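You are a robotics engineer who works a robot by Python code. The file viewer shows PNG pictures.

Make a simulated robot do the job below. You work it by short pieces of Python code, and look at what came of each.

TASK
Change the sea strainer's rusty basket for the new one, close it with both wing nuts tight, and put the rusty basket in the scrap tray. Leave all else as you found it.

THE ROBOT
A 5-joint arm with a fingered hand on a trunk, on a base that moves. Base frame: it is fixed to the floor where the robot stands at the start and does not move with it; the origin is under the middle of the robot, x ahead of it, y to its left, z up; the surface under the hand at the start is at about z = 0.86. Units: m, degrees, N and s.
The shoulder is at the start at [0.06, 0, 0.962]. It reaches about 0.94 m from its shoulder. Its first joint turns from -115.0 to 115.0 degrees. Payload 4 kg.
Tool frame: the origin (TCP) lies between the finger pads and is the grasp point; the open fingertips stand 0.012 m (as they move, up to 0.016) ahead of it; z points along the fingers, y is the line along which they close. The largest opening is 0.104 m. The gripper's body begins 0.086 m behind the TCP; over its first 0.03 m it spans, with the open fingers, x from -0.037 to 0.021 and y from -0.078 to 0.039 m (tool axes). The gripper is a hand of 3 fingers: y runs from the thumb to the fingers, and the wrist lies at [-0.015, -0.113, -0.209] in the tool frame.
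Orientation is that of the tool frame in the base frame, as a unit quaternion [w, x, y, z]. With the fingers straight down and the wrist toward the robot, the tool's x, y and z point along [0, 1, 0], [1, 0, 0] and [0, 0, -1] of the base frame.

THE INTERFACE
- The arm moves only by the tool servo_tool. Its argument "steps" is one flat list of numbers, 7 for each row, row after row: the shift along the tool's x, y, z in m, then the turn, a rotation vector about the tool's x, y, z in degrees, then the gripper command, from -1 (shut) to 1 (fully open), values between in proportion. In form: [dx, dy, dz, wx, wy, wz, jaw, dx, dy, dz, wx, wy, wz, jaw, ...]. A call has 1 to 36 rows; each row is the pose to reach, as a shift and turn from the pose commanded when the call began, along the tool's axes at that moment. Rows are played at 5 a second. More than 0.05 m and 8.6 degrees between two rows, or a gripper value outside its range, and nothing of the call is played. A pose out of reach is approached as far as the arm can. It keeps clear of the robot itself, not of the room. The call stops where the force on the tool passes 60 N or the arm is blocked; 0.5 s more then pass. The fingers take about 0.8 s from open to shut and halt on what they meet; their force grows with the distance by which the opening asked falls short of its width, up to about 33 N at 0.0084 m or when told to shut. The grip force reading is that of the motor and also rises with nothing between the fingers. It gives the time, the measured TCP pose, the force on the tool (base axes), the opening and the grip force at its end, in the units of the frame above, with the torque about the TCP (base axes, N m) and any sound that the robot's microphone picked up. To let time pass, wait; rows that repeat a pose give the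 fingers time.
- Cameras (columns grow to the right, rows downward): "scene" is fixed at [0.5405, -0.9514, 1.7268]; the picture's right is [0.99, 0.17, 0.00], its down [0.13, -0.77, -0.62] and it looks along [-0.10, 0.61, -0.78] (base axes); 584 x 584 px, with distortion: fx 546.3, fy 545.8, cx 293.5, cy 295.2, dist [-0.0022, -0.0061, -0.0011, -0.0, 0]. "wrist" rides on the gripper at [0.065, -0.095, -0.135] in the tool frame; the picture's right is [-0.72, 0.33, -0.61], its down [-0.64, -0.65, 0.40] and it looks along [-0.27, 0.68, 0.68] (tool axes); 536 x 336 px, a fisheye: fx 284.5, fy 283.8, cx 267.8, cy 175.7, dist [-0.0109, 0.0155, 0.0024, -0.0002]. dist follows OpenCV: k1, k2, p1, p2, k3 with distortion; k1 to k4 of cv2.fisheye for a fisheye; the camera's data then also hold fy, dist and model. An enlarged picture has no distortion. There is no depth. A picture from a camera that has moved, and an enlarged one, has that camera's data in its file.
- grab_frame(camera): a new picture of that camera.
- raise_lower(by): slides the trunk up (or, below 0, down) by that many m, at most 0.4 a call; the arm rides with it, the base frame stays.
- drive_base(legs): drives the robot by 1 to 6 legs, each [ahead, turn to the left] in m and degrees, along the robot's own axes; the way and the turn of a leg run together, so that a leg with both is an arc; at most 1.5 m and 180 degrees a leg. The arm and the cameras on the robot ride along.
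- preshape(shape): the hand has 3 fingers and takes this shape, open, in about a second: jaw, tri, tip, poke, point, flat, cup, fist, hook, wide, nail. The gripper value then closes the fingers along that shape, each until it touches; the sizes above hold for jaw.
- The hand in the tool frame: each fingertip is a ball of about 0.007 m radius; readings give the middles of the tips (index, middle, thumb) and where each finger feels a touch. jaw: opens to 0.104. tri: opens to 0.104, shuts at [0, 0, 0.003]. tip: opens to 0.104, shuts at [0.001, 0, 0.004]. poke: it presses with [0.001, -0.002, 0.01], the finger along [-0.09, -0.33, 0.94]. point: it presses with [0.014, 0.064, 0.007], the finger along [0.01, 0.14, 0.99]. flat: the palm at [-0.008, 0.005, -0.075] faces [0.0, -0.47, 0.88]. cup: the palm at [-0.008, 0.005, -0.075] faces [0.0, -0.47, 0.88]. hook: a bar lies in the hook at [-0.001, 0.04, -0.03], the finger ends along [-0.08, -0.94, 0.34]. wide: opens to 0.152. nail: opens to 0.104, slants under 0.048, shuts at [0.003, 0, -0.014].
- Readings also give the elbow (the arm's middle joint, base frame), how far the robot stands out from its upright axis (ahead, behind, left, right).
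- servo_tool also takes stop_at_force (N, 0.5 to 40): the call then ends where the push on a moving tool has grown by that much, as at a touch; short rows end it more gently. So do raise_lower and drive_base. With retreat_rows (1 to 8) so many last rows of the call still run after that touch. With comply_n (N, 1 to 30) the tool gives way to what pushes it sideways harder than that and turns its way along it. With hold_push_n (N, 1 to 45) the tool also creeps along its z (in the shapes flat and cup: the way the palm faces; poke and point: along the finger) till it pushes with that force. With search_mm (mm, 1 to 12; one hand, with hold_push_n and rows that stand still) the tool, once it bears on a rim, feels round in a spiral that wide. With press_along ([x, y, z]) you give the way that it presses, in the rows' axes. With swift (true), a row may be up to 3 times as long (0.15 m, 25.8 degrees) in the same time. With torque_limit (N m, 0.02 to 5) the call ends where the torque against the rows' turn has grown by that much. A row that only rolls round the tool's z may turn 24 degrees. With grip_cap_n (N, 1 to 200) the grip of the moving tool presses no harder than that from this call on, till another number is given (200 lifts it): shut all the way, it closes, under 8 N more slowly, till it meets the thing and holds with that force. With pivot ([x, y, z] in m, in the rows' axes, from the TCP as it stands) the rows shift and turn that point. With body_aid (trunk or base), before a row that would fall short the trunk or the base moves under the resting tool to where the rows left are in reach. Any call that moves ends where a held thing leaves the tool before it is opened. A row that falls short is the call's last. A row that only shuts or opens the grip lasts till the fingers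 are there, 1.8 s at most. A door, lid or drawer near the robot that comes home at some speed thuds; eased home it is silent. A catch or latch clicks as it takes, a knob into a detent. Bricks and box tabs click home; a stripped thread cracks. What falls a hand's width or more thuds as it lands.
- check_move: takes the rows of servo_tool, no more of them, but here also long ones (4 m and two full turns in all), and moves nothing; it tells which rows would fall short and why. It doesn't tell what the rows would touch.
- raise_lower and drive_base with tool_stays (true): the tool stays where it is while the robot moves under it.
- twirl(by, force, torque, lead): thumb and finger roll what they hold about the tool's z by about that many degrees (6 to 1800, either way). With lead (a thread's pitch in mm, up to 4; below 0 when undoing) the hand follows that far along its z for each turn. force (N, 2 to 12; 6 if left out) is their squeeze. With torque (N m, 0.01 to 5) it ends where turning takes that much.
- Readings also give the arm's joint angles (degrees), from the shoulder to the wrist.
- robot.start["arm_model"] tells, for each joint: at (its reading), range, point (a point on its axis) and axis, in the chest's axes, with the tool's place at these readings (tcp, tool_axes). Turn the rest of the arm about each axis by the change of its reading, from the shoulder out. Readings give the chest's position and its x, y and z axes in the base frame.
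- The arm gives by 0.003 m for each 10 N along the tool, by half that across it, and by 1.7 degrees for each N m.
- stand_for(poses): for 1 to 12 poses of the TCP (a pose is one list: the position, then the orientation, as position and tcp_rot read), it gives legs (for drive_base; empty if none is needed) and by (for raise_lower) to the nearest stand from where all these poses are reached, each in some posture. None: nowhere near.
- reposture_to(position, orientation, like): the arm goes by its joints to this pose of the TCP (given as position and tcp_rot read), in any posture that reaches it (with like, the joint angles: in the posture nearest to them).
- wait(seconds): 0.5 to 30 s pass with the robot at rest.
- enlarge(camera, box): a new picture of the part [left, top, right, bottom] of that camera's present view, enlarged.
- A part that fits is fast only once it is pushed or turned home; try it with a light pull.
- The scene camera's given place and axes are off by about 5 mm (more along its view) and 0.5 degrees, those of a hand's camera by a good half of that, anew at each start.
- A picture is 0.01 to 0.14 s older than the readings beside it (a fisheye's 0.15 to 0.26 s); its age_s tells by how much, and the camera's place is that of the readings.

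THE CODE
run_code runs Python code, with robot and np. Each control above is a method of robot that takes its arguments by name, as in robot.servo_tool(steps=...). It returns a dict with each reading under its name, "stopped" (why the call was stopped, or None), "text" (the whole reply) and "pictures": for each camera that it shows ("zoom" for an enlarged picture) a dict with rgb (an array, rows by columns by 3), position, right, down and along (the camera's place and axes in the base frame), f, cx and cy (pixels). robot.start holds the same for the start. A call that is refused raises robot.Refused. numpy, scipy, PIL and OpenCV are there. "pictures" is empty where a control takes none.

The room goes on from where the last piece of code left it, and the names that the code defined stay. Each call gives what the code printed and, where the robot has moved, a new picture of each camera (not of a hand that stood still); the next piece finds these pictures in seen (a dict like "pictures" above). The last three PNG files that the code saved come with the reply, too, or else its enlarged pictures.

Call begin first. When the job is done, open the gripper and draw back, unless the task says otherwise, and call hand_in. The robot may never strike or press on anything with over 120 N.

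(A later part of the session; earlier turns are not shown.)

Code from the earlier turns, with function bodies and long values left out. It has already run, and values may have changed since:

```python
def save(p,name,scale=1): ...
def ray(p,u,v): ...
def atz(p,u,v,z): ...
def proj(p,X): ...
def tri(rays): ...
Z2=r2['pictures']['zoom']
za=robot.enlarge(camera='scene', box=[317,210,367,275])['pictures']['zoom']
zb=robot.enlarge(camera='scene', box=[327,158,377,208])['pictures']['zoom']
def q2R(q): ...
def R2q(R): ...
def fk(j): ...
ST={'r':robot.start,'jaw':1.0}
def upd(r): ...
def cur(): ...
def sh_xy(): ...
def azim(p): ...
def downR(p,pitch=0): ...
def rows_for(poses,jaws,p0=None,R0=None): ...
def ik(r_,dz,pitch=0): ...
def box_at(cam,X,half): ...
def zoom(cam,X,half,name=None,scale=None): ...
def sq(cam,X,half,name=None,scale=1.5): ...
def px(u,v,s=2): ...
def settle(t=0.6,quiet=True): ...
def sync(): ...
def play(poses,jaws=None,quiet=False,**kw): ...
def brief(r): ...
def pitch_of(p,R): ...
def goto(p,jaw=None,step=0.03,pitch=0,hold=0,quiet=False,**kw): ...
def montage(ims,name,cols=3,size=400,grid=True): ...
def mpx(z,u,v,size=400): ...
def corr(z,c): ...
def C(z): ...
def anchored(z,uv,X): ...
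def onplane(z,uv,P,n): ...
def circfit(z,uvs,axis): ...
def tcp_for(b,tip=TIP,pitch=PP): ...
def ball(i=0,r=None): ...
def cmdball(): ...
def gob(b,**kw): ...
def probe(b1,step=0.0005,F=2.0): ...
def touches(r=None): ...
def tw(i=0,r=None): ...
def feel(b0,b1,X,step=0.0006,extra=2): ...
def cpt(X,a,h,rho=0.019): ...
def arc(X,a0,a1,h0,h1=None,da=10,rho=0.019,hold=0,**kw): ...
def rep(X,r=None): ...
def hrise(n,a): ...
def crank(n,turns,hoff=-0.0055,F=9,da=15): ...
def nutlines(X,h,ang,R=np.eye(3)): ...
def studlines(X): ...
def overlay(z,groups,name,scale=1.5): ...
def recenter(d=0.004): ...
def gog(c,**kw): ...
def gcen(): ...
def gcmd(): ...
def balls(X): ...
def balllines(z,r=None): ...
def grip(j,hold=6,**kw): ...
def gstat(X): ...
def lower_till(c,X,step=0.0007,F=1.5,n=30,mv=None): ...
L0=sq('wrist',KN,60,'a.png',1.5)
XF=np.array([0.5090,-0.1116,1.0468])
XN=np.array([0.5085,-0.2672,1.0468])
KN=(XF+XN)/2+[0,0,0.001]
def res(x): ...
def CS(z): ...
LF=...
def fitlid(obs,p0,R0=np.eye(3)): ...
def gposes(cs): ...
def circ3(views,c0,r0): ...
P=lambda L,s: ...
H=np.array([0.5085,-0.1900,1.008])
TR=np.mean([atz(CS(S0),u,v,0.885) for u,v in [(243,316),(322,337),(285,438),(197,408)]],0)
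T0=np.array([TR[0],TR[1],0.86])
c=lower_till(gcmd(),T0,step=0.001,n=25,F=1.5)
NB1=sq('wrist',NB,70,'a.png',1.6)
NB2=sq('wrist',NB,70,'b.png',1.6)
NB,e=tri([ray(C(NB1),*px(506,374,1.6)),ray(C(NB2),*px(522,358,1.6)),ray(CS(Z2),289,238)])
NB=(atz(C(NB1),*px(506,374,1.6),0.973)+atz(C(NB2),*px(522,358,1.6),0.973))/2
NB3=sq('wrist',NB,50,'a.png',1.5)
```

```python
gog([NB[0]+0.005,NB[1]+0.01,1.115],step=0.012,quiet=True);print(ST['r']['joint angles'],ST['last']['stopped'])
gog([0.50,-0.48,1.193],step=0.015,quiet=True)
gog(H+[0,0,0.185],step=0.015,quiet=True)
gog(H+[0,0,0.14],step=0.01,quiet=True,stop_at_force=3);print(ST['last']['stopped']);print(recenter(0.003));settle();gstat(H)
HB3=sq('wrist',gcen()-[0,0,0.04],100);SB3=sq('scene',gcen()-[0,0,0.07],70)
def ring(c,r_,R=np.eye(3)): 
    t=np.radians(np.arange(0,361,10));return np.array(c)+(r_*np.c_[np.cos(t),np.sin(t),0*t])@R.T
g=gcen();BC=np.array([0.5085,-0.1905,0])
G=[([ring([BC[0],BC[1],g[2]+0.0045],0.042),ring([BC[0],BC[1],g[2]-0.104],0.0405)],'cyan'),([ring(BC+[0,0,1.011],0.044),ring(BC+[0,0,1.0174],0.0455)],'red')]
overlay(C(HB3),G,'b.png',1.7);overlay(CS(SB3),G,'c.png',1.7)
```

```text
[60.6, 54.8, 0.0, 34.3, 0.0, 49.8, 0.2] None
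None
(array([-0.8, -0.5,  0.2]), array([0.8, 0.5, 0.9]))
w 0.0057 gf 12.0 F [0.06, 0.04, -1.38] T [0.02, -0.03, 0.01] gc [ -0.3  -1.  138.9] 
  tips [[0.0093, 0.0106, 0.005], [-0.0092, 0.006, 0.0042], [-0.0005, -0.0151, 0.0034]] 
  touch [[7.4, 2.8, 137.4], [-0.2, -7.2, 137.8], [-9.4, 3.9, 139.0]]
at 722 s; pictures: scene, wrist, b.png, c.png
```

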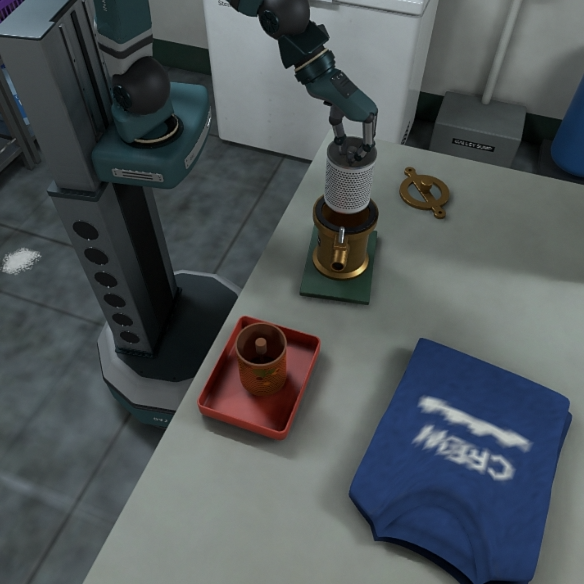

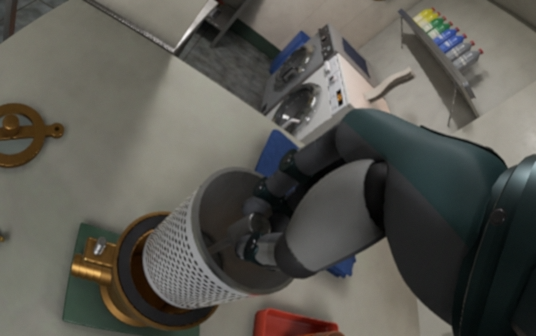

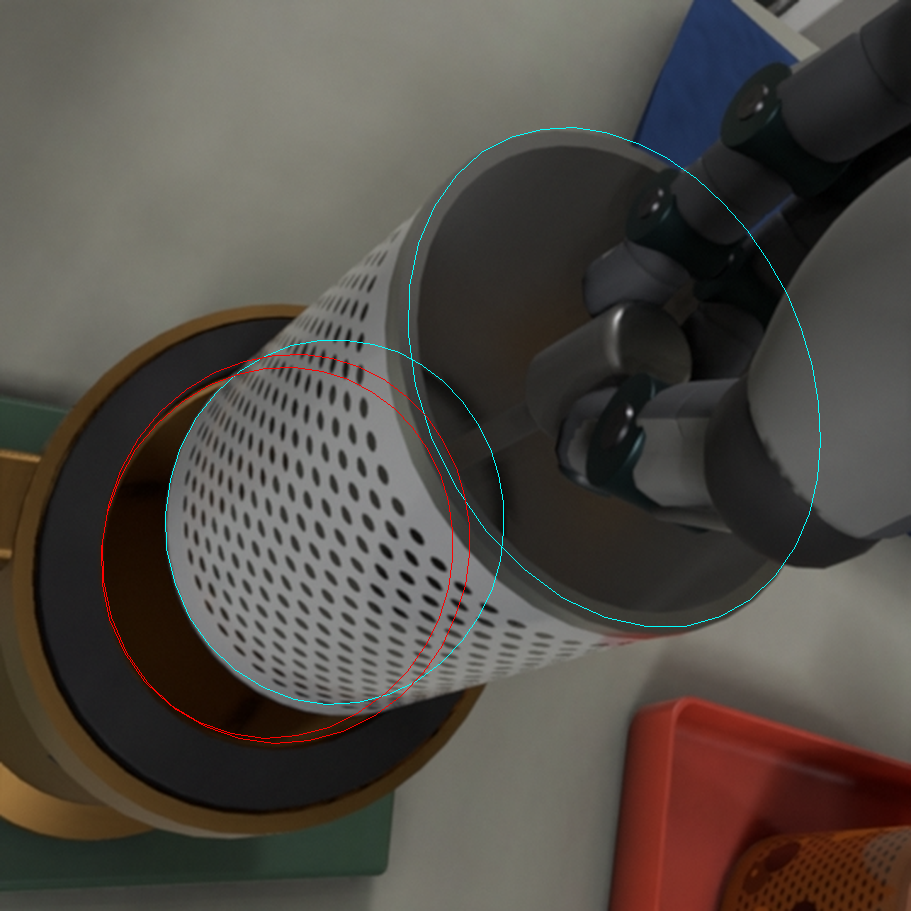

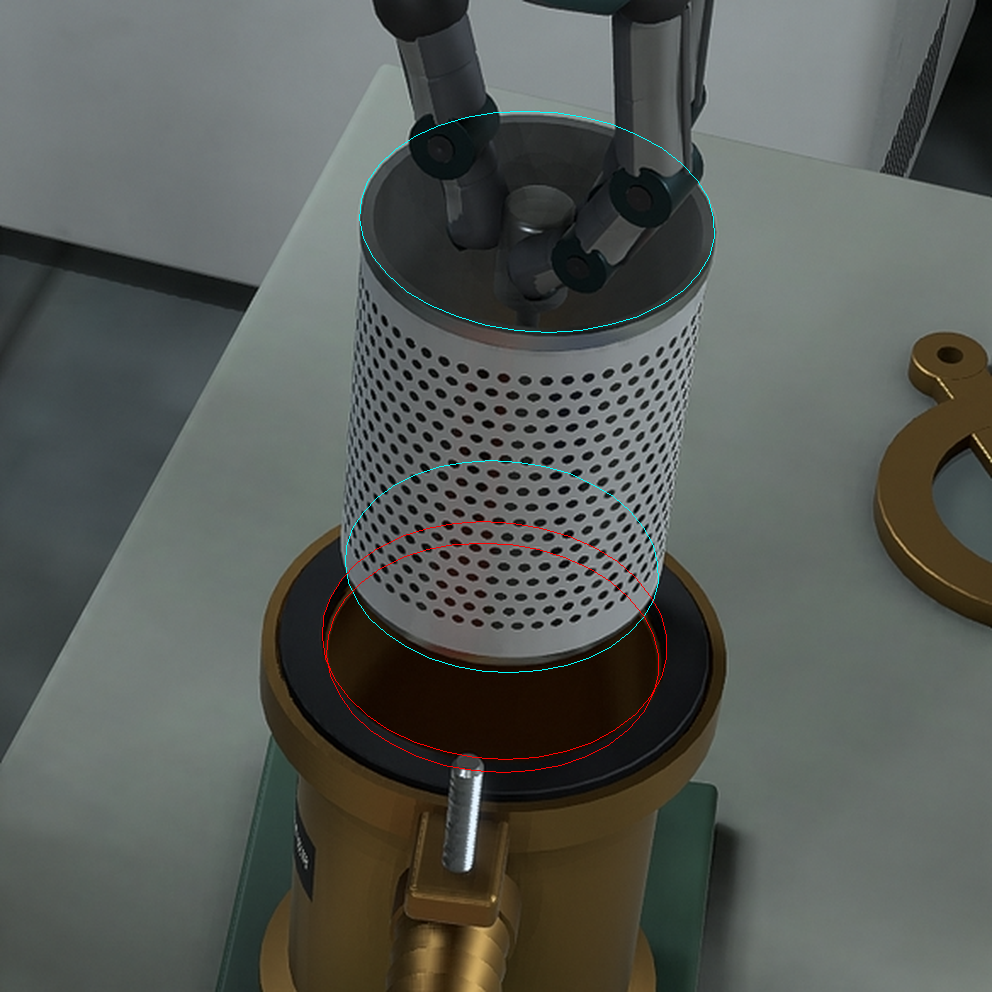

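```python
c=H+[0,0,0.14]
for z in (0.12,0.11,0.10,0.09,0.07,0.05,0.03,0.01,-0.003):
    c[2]=H[2]+z;r=gog(c,step=0.002,stop_at_force=3,hold=3,quiet=True)
    f=np.array(ST['r']['mean force']);print(((c-H)*1000).round(1),r['stopped'],f,ST['r']['torque'])
    if r['stopped'] or f[2]>-0.3: break
gstat(H)
sq('wrist',gcen()-[0,0,0.02],100,'b.png',1.6);sq('scene',gcen(),50,'c.png',1.6)
```

```text
[  0.   0. 120.] None [-0.18 -0.14 -1.6 ] [-0.02, -0.03, 0.02]
[  0.   0. 110.] None [-0.64 -0.28 -1.42] [0.03, 0.03, 0.01]
[  0.   0. 100.] None [-0.38  0.21 -1.5 ] [0.03, 0.02, 0.0]
[ 0.  0. 90.] None [ 0.37  0.06 -1.52] [0.0, 0.02, -0.03]
[ 0.  0. 70.] None [-0.54 -0.2  -1.53] [-0.03, 0.05, -0.03]
[ 0.  0. 50.] None [-0.17 -0.09 -1.82] [-0.02, -0.01, 0.01]
[ 0.  0. 30.] None [ 0.37 -0.14 -1.5 ] [0.02, -0.01, -0.02]
[ 0.  0. 10.] None [-0.21 -0.16 -1.56] [-0.02, -0.02, -0.01]
[ 0.  0. -3.] None [ 0.11 -0.05 -2.05] [0.0, -0.04, 0.02]
w 0.0049 gf 12.2 F [0.11, -0.05, -2.05] T [0.0, -0.04, 0.02] gc [ 0.7  0.6 -4. ] 
  tips [[0.0093, 0.0106, 0.005], [-0.0076, 0.008, 0.0039], [-0.0001, -0.0151, 0.0038]] 
  touch [[9.9, 4.6, -5.5], [2.0, -4.5, -5.8], [-8.5, 6.3, -4.9]]
at 744 s; pictures: scene, wrist, b.png, c.png
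```

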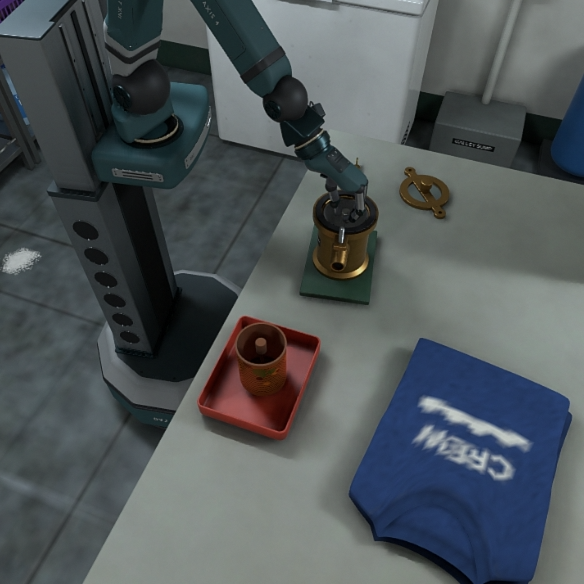

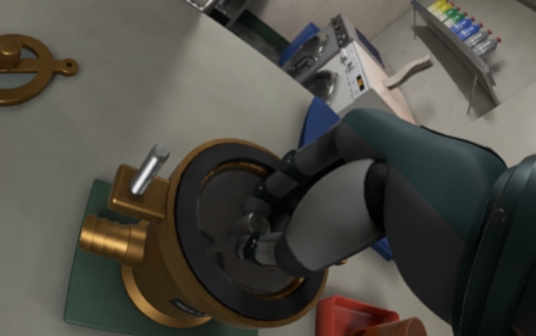

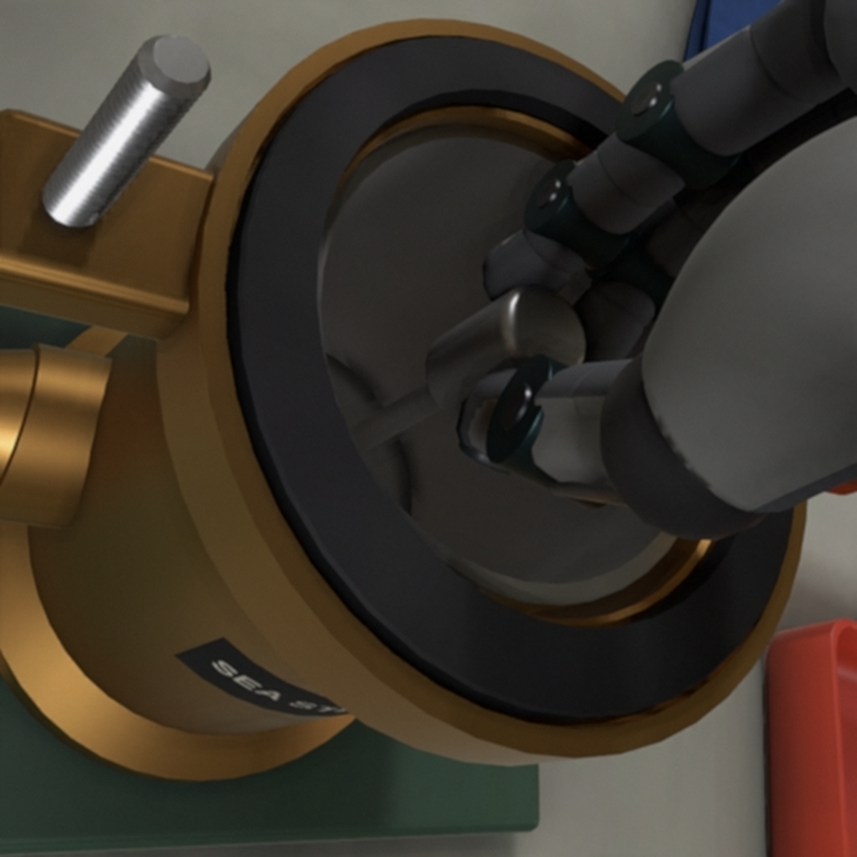

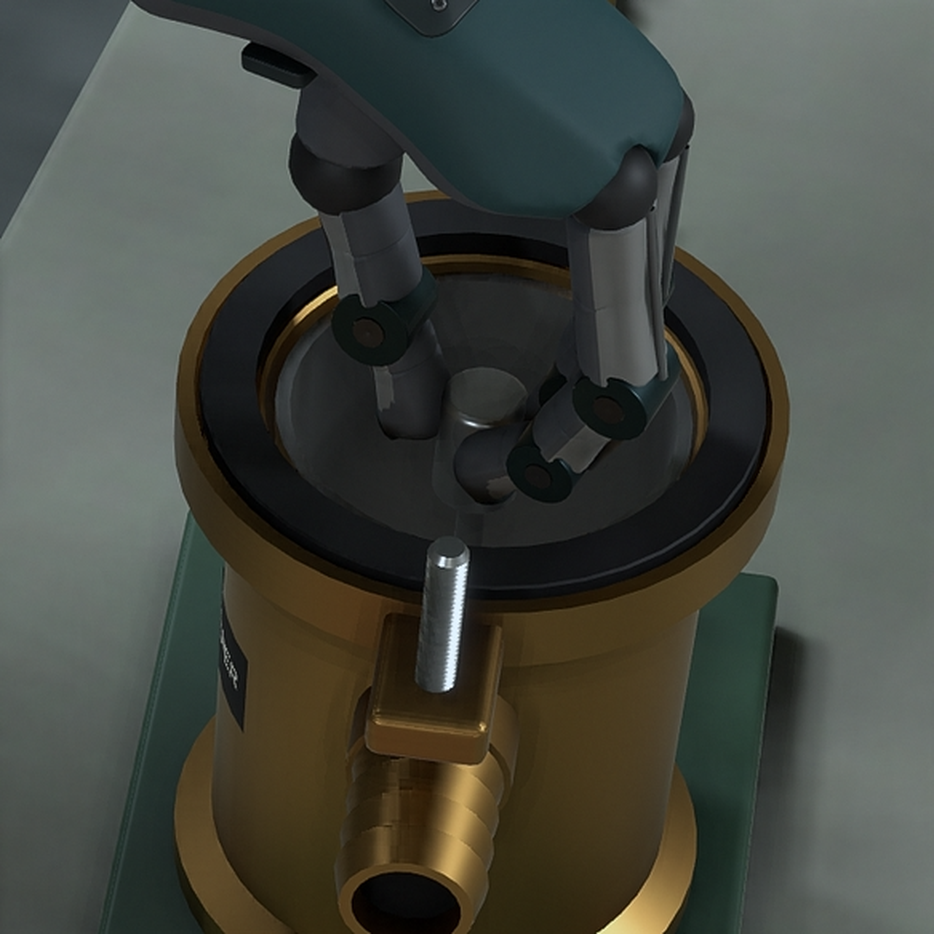

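```python
c=lower_till(gcmd(),H,step=0.0008,n=14,F=2.5);gstat(H)
play([ST['cmd']]*7,[-0.85,-0.78,-0.7,-0.63,-0.63,-0.63,-0.63],quiet=True);settle();gstat(H)
gog(c+[0,0,0.04],step=0.004,quiet=True,stop_at_force=3);print(ST['last']['stopped'])
gog(H+[0,0,0.10],quiet=True)
gog(KN+[0.02,-0.04,0.06],jaw=0.3,quiet=True);settle()
B4=sq('wrist',KN-[0,0,0.04],70,'a.png',1.7)
gog(KN+[0.07,0.08,0.12],quiet=True);settle()
B5=sq('scene',KN-[0,0,0.03],42,'c.png',1.6)
```

```text
contact at [ 0.   0.  -8.6] [-0.41 -0.91  3.17]
w 0.0056 gf 12.1 F [-0.4, -0.86, 1.35] T [0.02, -0.03, -0.01] gc [ 0.7 -0.3 -7.4] 
  tips [[0.0081, 0.0105, 0.0056], [-0.0088, 0.006, 0.0035], [-0.0008, -0.0151, 0.0029]] 
  touch [[8.6, 3.1, -8.8], [0.7, -5.9, -7.8], [-8.5, 3.9, -7.3]]
w 0.0196 gf 0.0 F [0.09, -0.1, 0.02] T [0.0, 0.02, 0.03] gc [ 0.7 -0.2 -7.8] 
  tips [[0.008, 0.0168, 0.0044], [-0.0076, 0.0171, 0.0041], [0.0003, -0.0179, 0.0031]] 
  touch [None, None, [-9.3, 6.0, -8.9]]
None
at 762 s; pictures: scene, wrist, a.png, c.png
```

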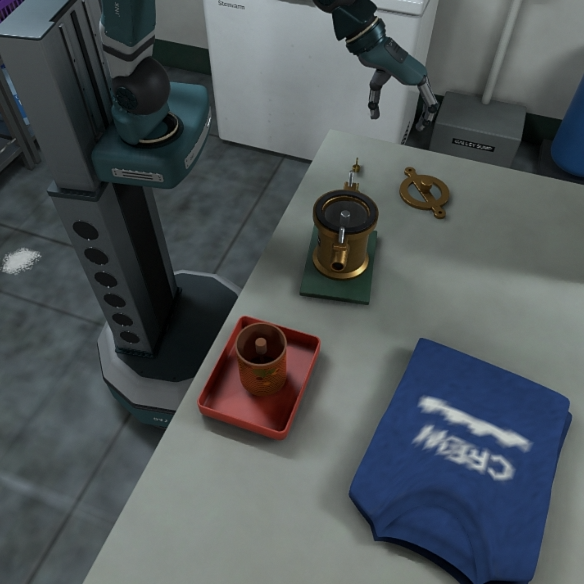

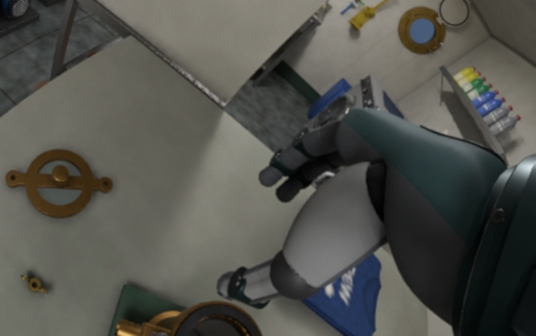

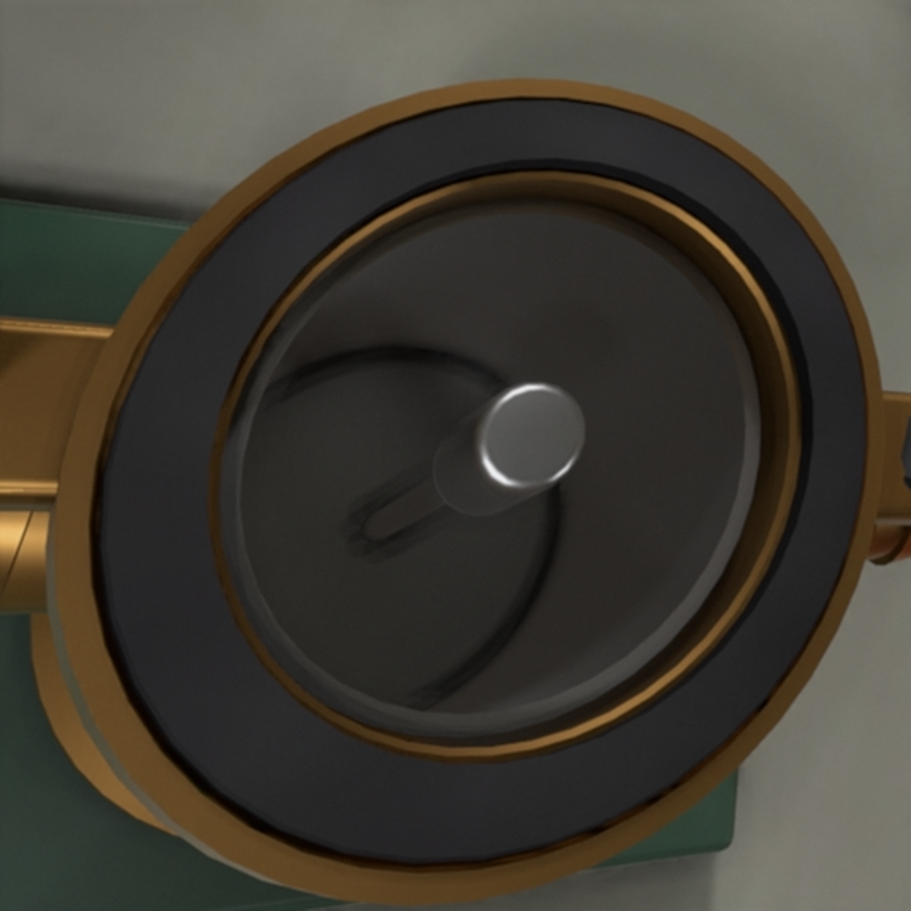

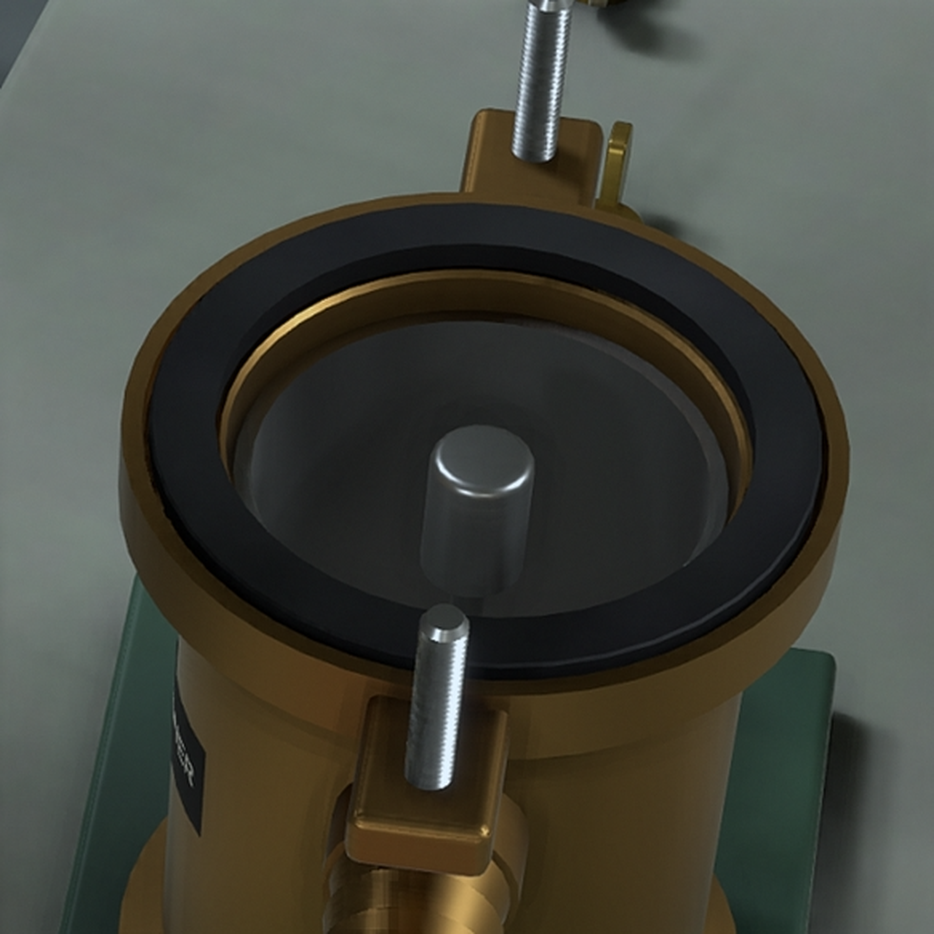

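```python
KT=np.array([0.5088,-0.1898,1.048]);zz=anchored(L0,px(422,342,1.5),KT)
print('head low',circfit(zz,P([(225,345),(232,410),(262,470),(300,505),(350,520)],1.5),KT),'neck low',circfit(zz,P([(172,400),(185,465),(225,512),(270,532)],1.5),KT))
LC=np.array([0.678,0.064,0.872]);LV=[]
for d,n in (((-0.02,-0.07,0.10),'a.png'),((0.04,-0.09,0.10),'b.png')):
    gog(LC+d,quiet=True,jaw=0.3);settle(0.8);LV.append(sq('wrist',LC,110,n,2))
LS=sq('scene',LC,36,'c.png',1.6)
```

```text
head low (np.float64(-14.310064438074699), np.float64(13.411558481979927), np.float64(0.11735134357773042)) neck low (np.float64(-26.752136402309333), np.float64(11.186784083163953), np.float64(0.19133599262370798))
at 767 s; pictures: scene, wrist, a.png, b.png, c.png
```

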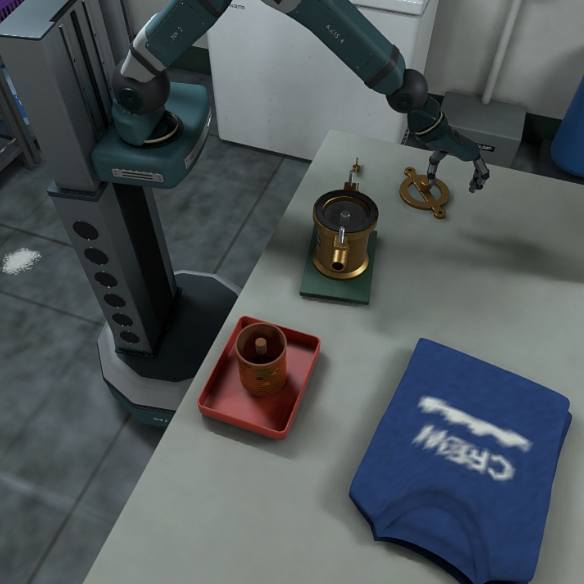

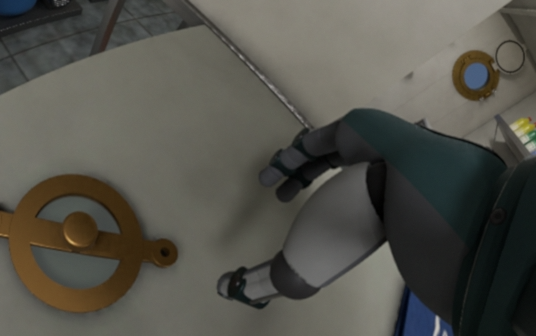

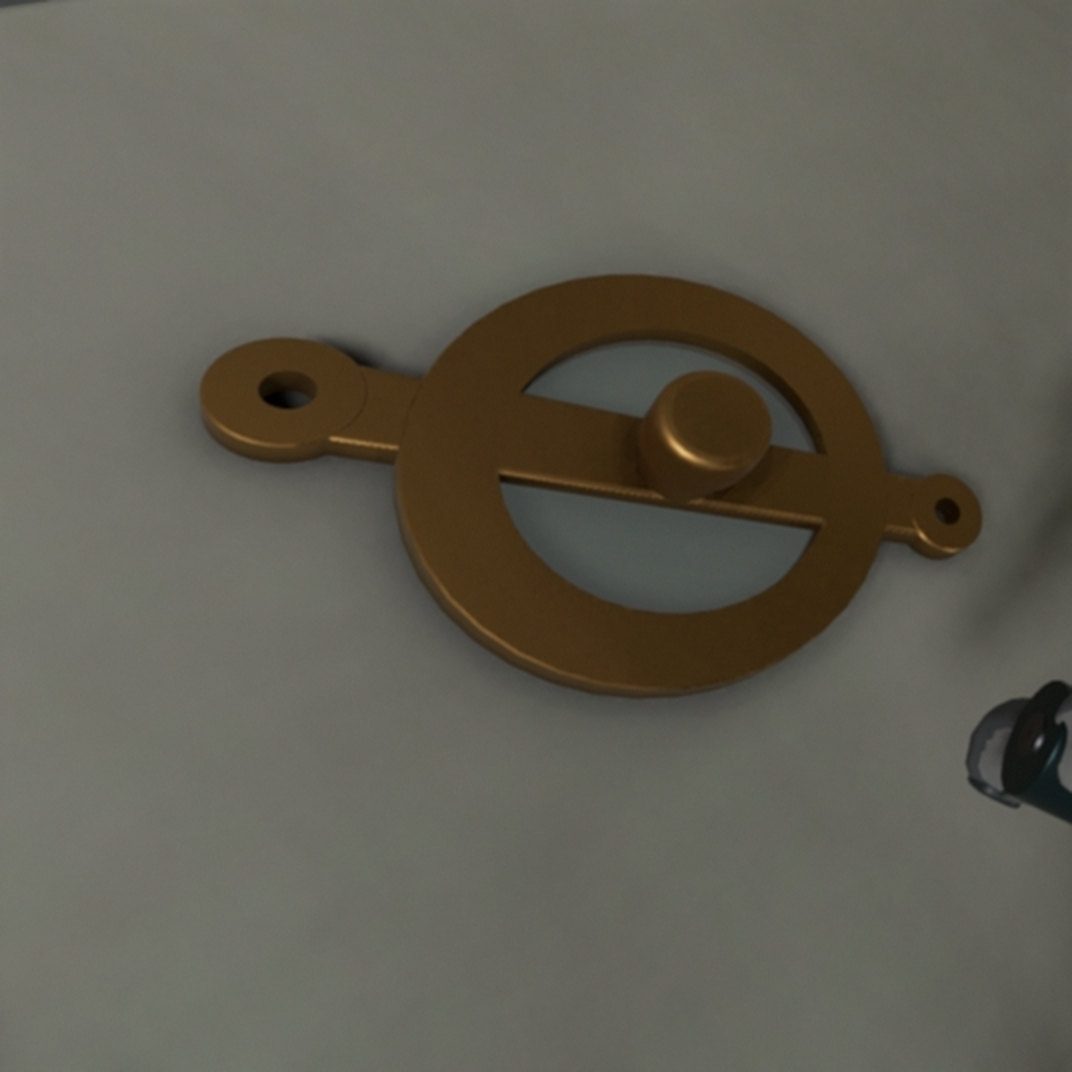

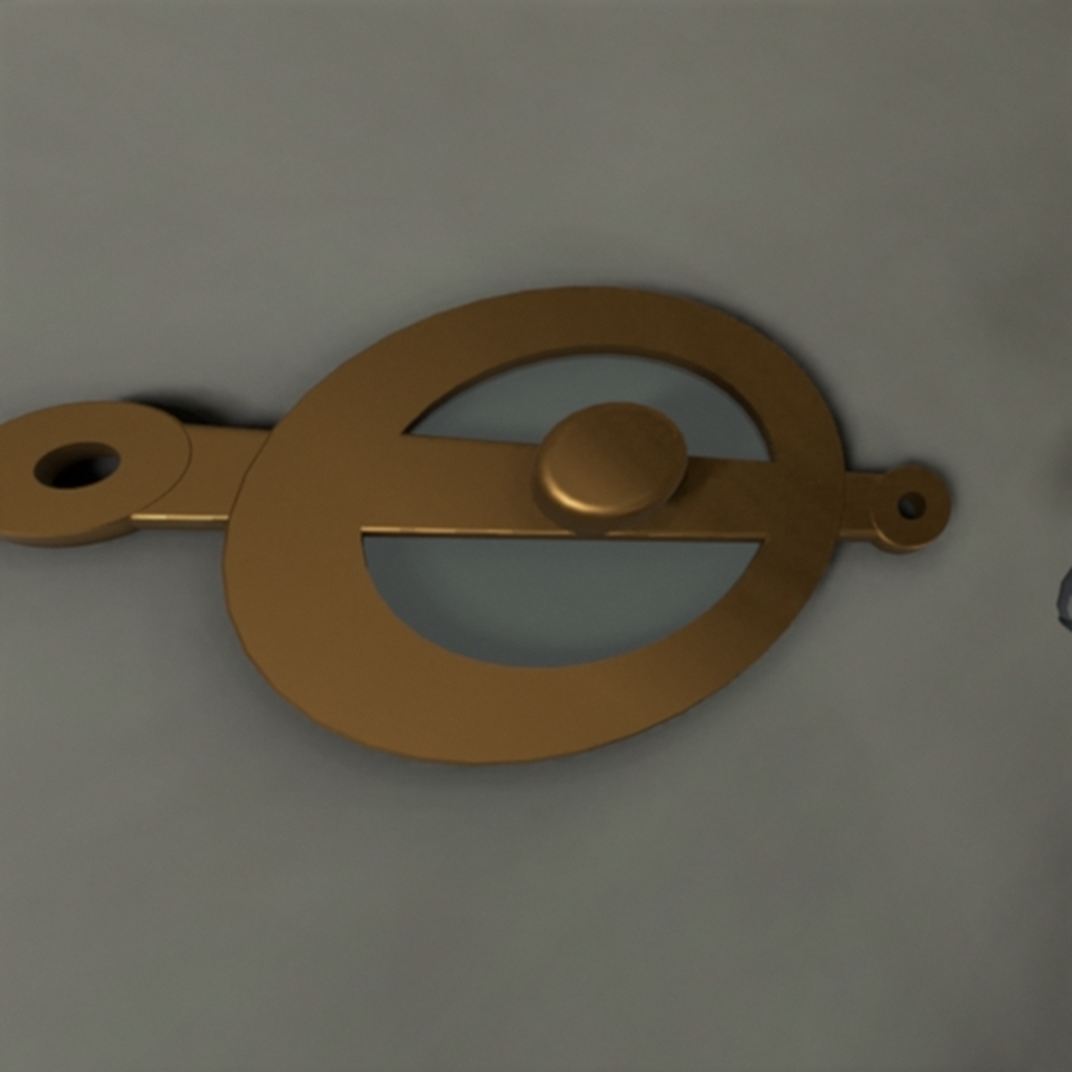

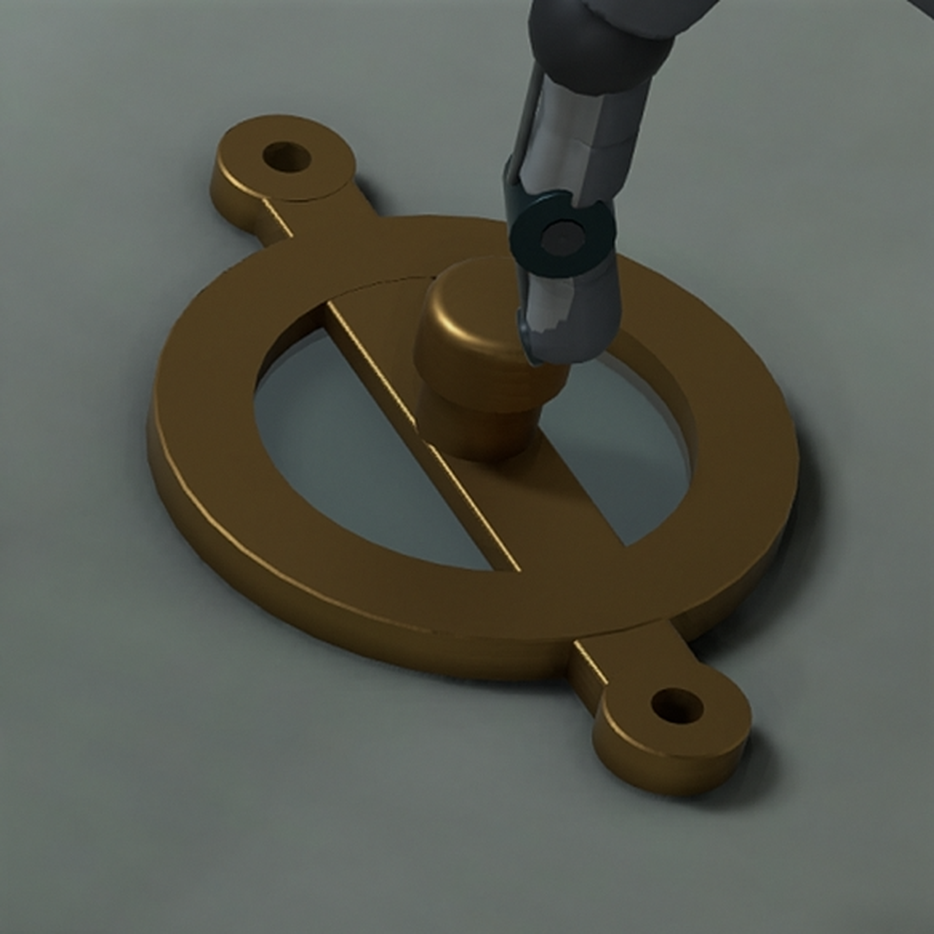

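```python
a_,b_,s_=C(LV[0]),C(LV[1]),CS(LS)
pts={'far':[(287,389),(77,465),(286,157)],'near':[(947,511),(911,505),(677,706)],'cFR':[(521,393),(402,434),None],'cFL':[(499,470),(361,527),(326,301)],'cNR':[(828,454),(775,462),(627,547)],'cNL':[(825,519),(769,533),(522,571)],'knob':[(718,416),(614,454),None]}
Q={}
for k,v in pts.items():
    rs=[ray(a_,*px(*v[0])),ray(b_,*px(*v[1]))]
    if v[2]: rs.append(ray(s_,*px(*v[2],1.6)))
    X,e=tri(rs);Q[k]=X;print(k,X.round(4),np.round(np.array(e)*1000,1))
for z,i,s in ((a_,0,2),(b_,1,2),(s_,2,1.6)):
    f=atz(z,*px(*pts['far'][i],s),0.872);n=atz(z,*px(*pts['near'][i],s),0.872);d=f-n
    print('centre',((f+n)/2).round(4),'len',np.linalg.norm(d).round(4),'yaw',np.degrees(np.arctan2(d[1],d[0]))-90)
d=XF-XN;print('stud yaw',np.degrees(np.arctan2(d[1],d[0]))-90)
d=atz(CS(zb),288,152,1.0468)-atz(CS(za),292,158,1.0468);print('stud yaw scene',np.degrees(np.arctan2(d[1],d[0]))-90,np.linalg.norm(d))
LC=(Q['far']+Q['near'])/2
print('az table',np.degrees(azim(LC)),'az strainer',np.degrees(azim(KN)))
```

```text
far [0.642  0.1362 0.8692] [1.4 0.7 2.1]
near [ 0.7151 -0.0019  0.87  ] [1.4 1.1 2.4]
cFR [0.6702 0.1054 0.8717] [0. 0.]
cFL [0.6513 0.0962 0.8694] [1.6 1.  2.5]
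cNR [0.706  0.0382 0.8699] [1.7 0.8 2.4]
cNL [0.6881 0.028  0.8704] [1.7 1.1 2.8]
knob [0.6787 0.0676 0.9004] [0.1 0.1]
centre [0.6789 0.0671 0.872 ] len 0.155 yaw 28.08246432688759
centre [0.6788 0.0671 0.872 ] len 0.1549 yaw 28.121294586466817
centre [0.676  0.0627 0.872 ] len 0.1553 yaw 27.90665737120979
stud yaw -0.18411176833986076
stud yaw scene -0.2193721154165047 0.15513877261803188
az table 4.798631974298328 az strainer -24.683594944383326
at 767 s; pictures: none, as the robot has not moved
```

```python
LF['knob']=(0,0,0.028);LF['far']=(0,0.0778,0);LF['near']=(0,-0.0778,0)
KT=np.array([0.6788,0.0672,0.8995])
gog(KT+[0,0,0.05],jaw=-0.2,quiet=True);gog(KT+[0,0,0.022],quiet=True);print(recenter())
gog(KT+[0,0,-0.007],step=0.004,stop_at_force=3,hold=2,quiet=True);settle();print(balls(KT),(gcen()-KT)*1000)
LG0=sq('wrist',KT,60,'a.png',1.5)
r=grip(-1,8,grip_cap_n=5);settle(0.8);gstat(KT)
r=grip(-1,6,grip_cap_n=22);settle(0.8);gstat(KT)
LG1=sq('wrist',KT+[0,0.03,-0.02],120,'b.png',2);LGS=sq('scene',KT,40,'c.png',1.6)
```

```text
(array([-0.7,  1.1,  0.5]), array([0.8, 0.6, 0.5]))
[[27.4, 10.6, -5.6], [29.1, -7.8, -6.0], [-28.9, -3.3, -9.0]] [ 0.73016149 -0.64692877 -6.96344602]
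w 0.0204 gf 3.8 F [1.26, 0.06, 0.01] T [-0.01, -0.02, -0.01] gc [ 0.9 -0.7 -6.9] 
  tips [[0.0089, 0.0166, 0.0045], [-0.0077, 0.0147, 0.004], [0.0003, -0.0204, 0.0036]] 
  touch [[11.3, 6.7, -7.0], [10.5, -5.3, -6.4], [-14.8, -1.2, -8.6]]
w 0.0165 gf 19.0 F [0.09, -1.17, 0.3] T [-0.01, 0.02, -0.02] gc [ 0.7  0.2 -6.8] 
  tips [[0.0094, 0.0142, 0.0042], [-0.0096, 0.013, 0.0032], [0.0005, -0.0186, 0.0025]] 
  touch [[10.7, 9.4, -6.3], [10.7, -4.0, -10.2], [-14.7, 0.0, -7.4]]
at 783 s; pictures: scene, wrist, a.png, b.png, c.png
```

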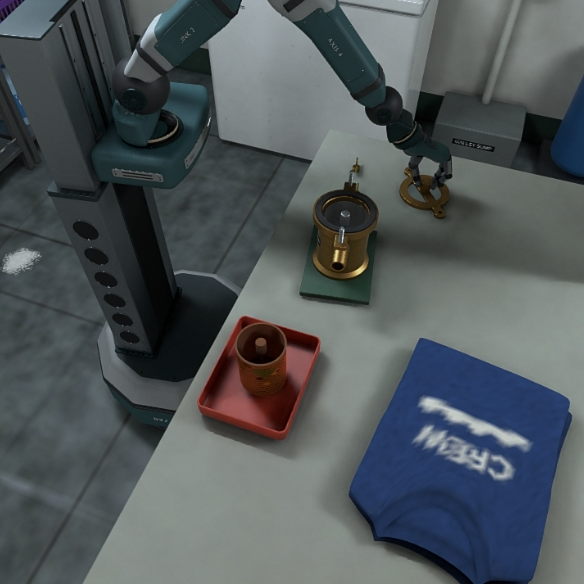

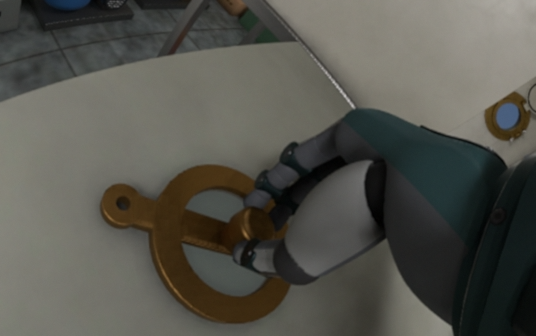

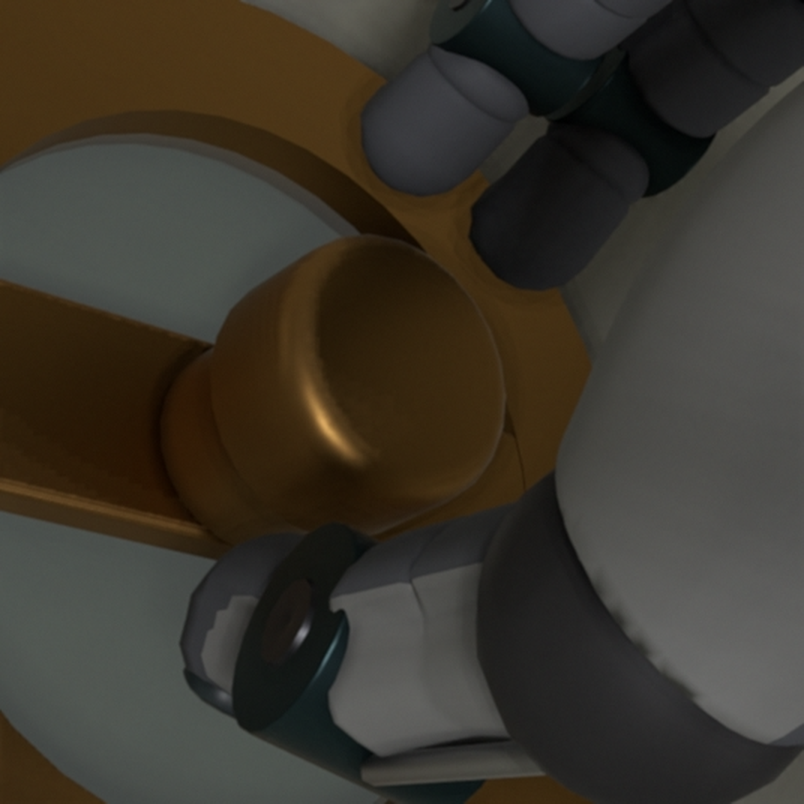

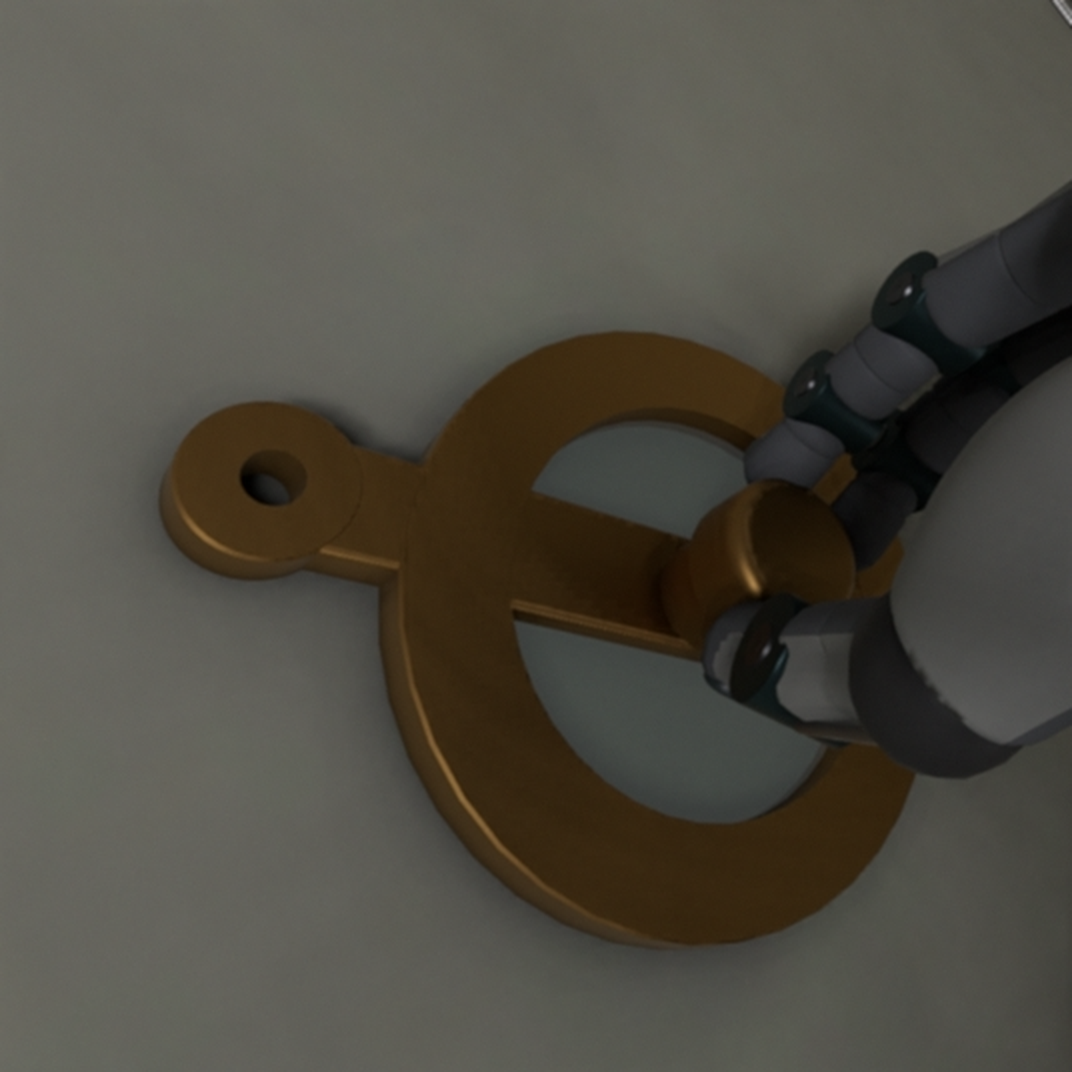

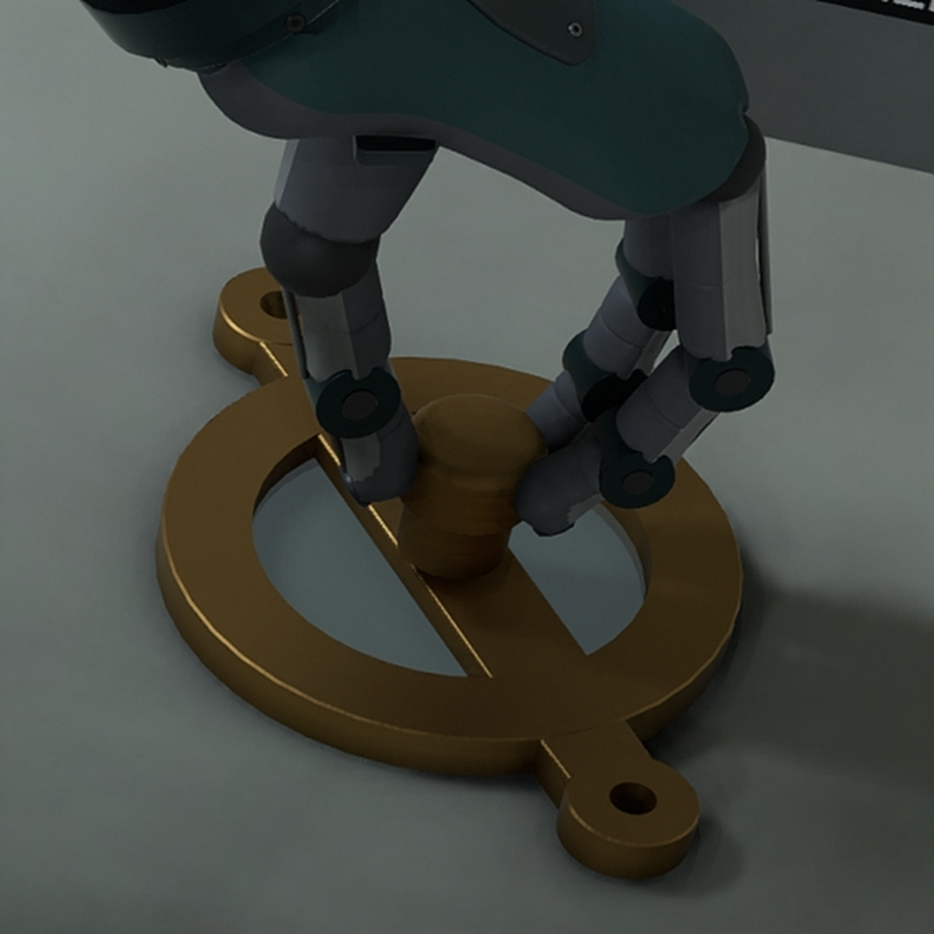

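```python
LBOX=[85,135,285,335]
def lidpic():
    z=robot.enlarge(camera='wrist',box=LBOX)['pictures']['zoom'];z['tcp']=cur();return z
I0=lidpic()
gog(KT+[0,0,0.004],step=0.0015,quiet=True,hold=3);settle();gstat(KT)
I1=lidpic();settle(8);gstat(KT);I2=lidpic();settle(12);gstat(KT);I3=lidpic()
montage([I0,I1,I2,I3],'a.png',cols=2,size=536)
```

```text
w 0.0144 gf 21.5 F [0.38, -0.08, -6.77] T [0.0, -0.03, 0.02] gc [-0.4 -0.8  4.1] 
  tips [[0.0094, 0.0142, 0.0042], [-0.0084, 0.0118, 0.0037], [0.0009, -0.0189, 0.0032]] 
  touch [[8.7, 8.1, 4.6], [9.3, -5.2, 1.2], [-15.0, -0.5, 1.6]]
w 0.0141 gf 21.7 F [0.02, 0.07, -6.73] T [0.0, -0.02, 0.03] gc [-0.4 -0.8  4. ] 
  tips [[0.008, 0.014, 0.0036], [-0.0083, 0.0123, 0.0034], [-0.0005, -0.0193, 0.0027]] 
  touch [[8.7, 6.7, 3.6], [8.6, -7.1, 2.8], [-15.5, -1.7, 2.5]]
w 0.0141 gf 22.2 F [-0.02, -0.06, -6.7] T [-0.02, 0.01, 0.02] gc [-0.4 -0.8  4. ] 
  tips [[0.008, 0.014, 0.0036], [-0.0083, 0.0123, 0.0034], [0.0002, -0.0189, 0.0034]] 
  touch [[8.5, 6.9, 4.0], [7.8, -6.7, 3.0], [-15.2, -0.8, 2.0]]
at 806 s; pictures: scene, wrist, a.png
```

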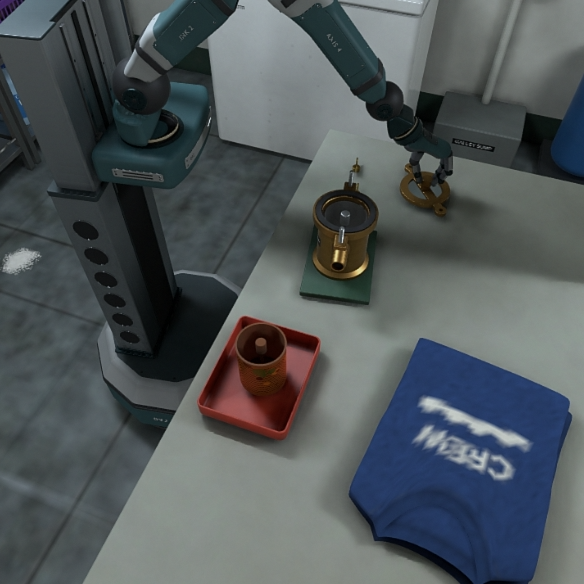

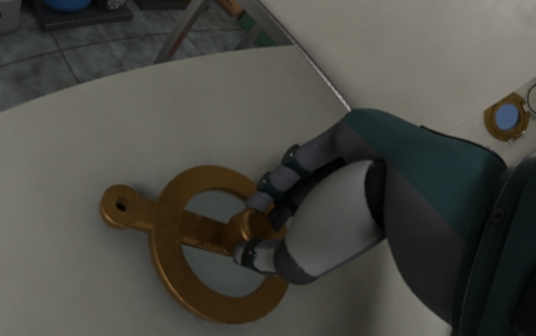

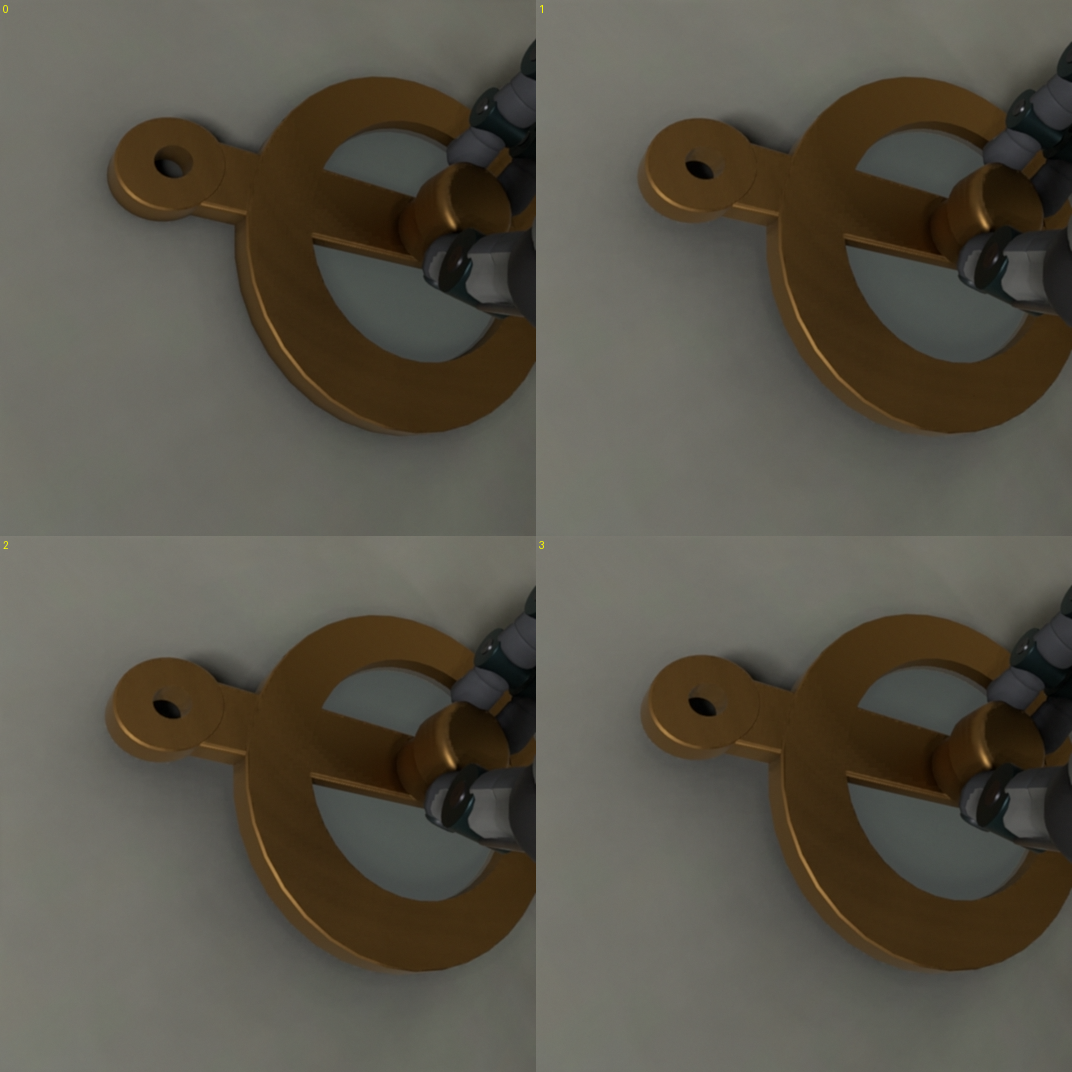

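```python
gog([KT[0],KT[1],1.115],step=0.012,quiet=True)
gog([KN[0],KN[1],1.115],step=0.012,quiet=True)
gog([KN[0],KN[1],1.086],step=0.004,quiet=True,stop_at_force=4);print(ST['last']['stopped'])
print(recenter(0.002));settle(1.5);gstat(KN)
def lidviews():
    w=lidpic();wf=sq('wrist',XF+[0,0,0.005],36);sf=sq('scene',XF+[0,0,0.003],16);sn=sq('scene',XN+[0,0,0.003],16)
    montage([w,wf,sf,sn],'a.png',cols=2,size=600);return w,wf,sf,sn
LVW=lidviews()
```

```text
None
(array([ 1.1, -0.9,  0.3]), array([0.8, 0.5, 0.5]))
w 0.0122 gf 21.9 F [0.09, 0.08, -6.64] T [-0.02, 0.02, -0.01] gc [ 0.4 -1.7 38.2] 
  tips [[0.0108, 0.0141, 0.004], [-0.0095, 0.0118, 0.0053], [-0.0016, -0.0201, 0.0027]] 
  touch [[12.8, 2.9, 38.3], [4.5, -10.0, 37.2], [-12.9, 5.1, 36.5]]
at 825 s; pictures: scene, wrist, a.png
```

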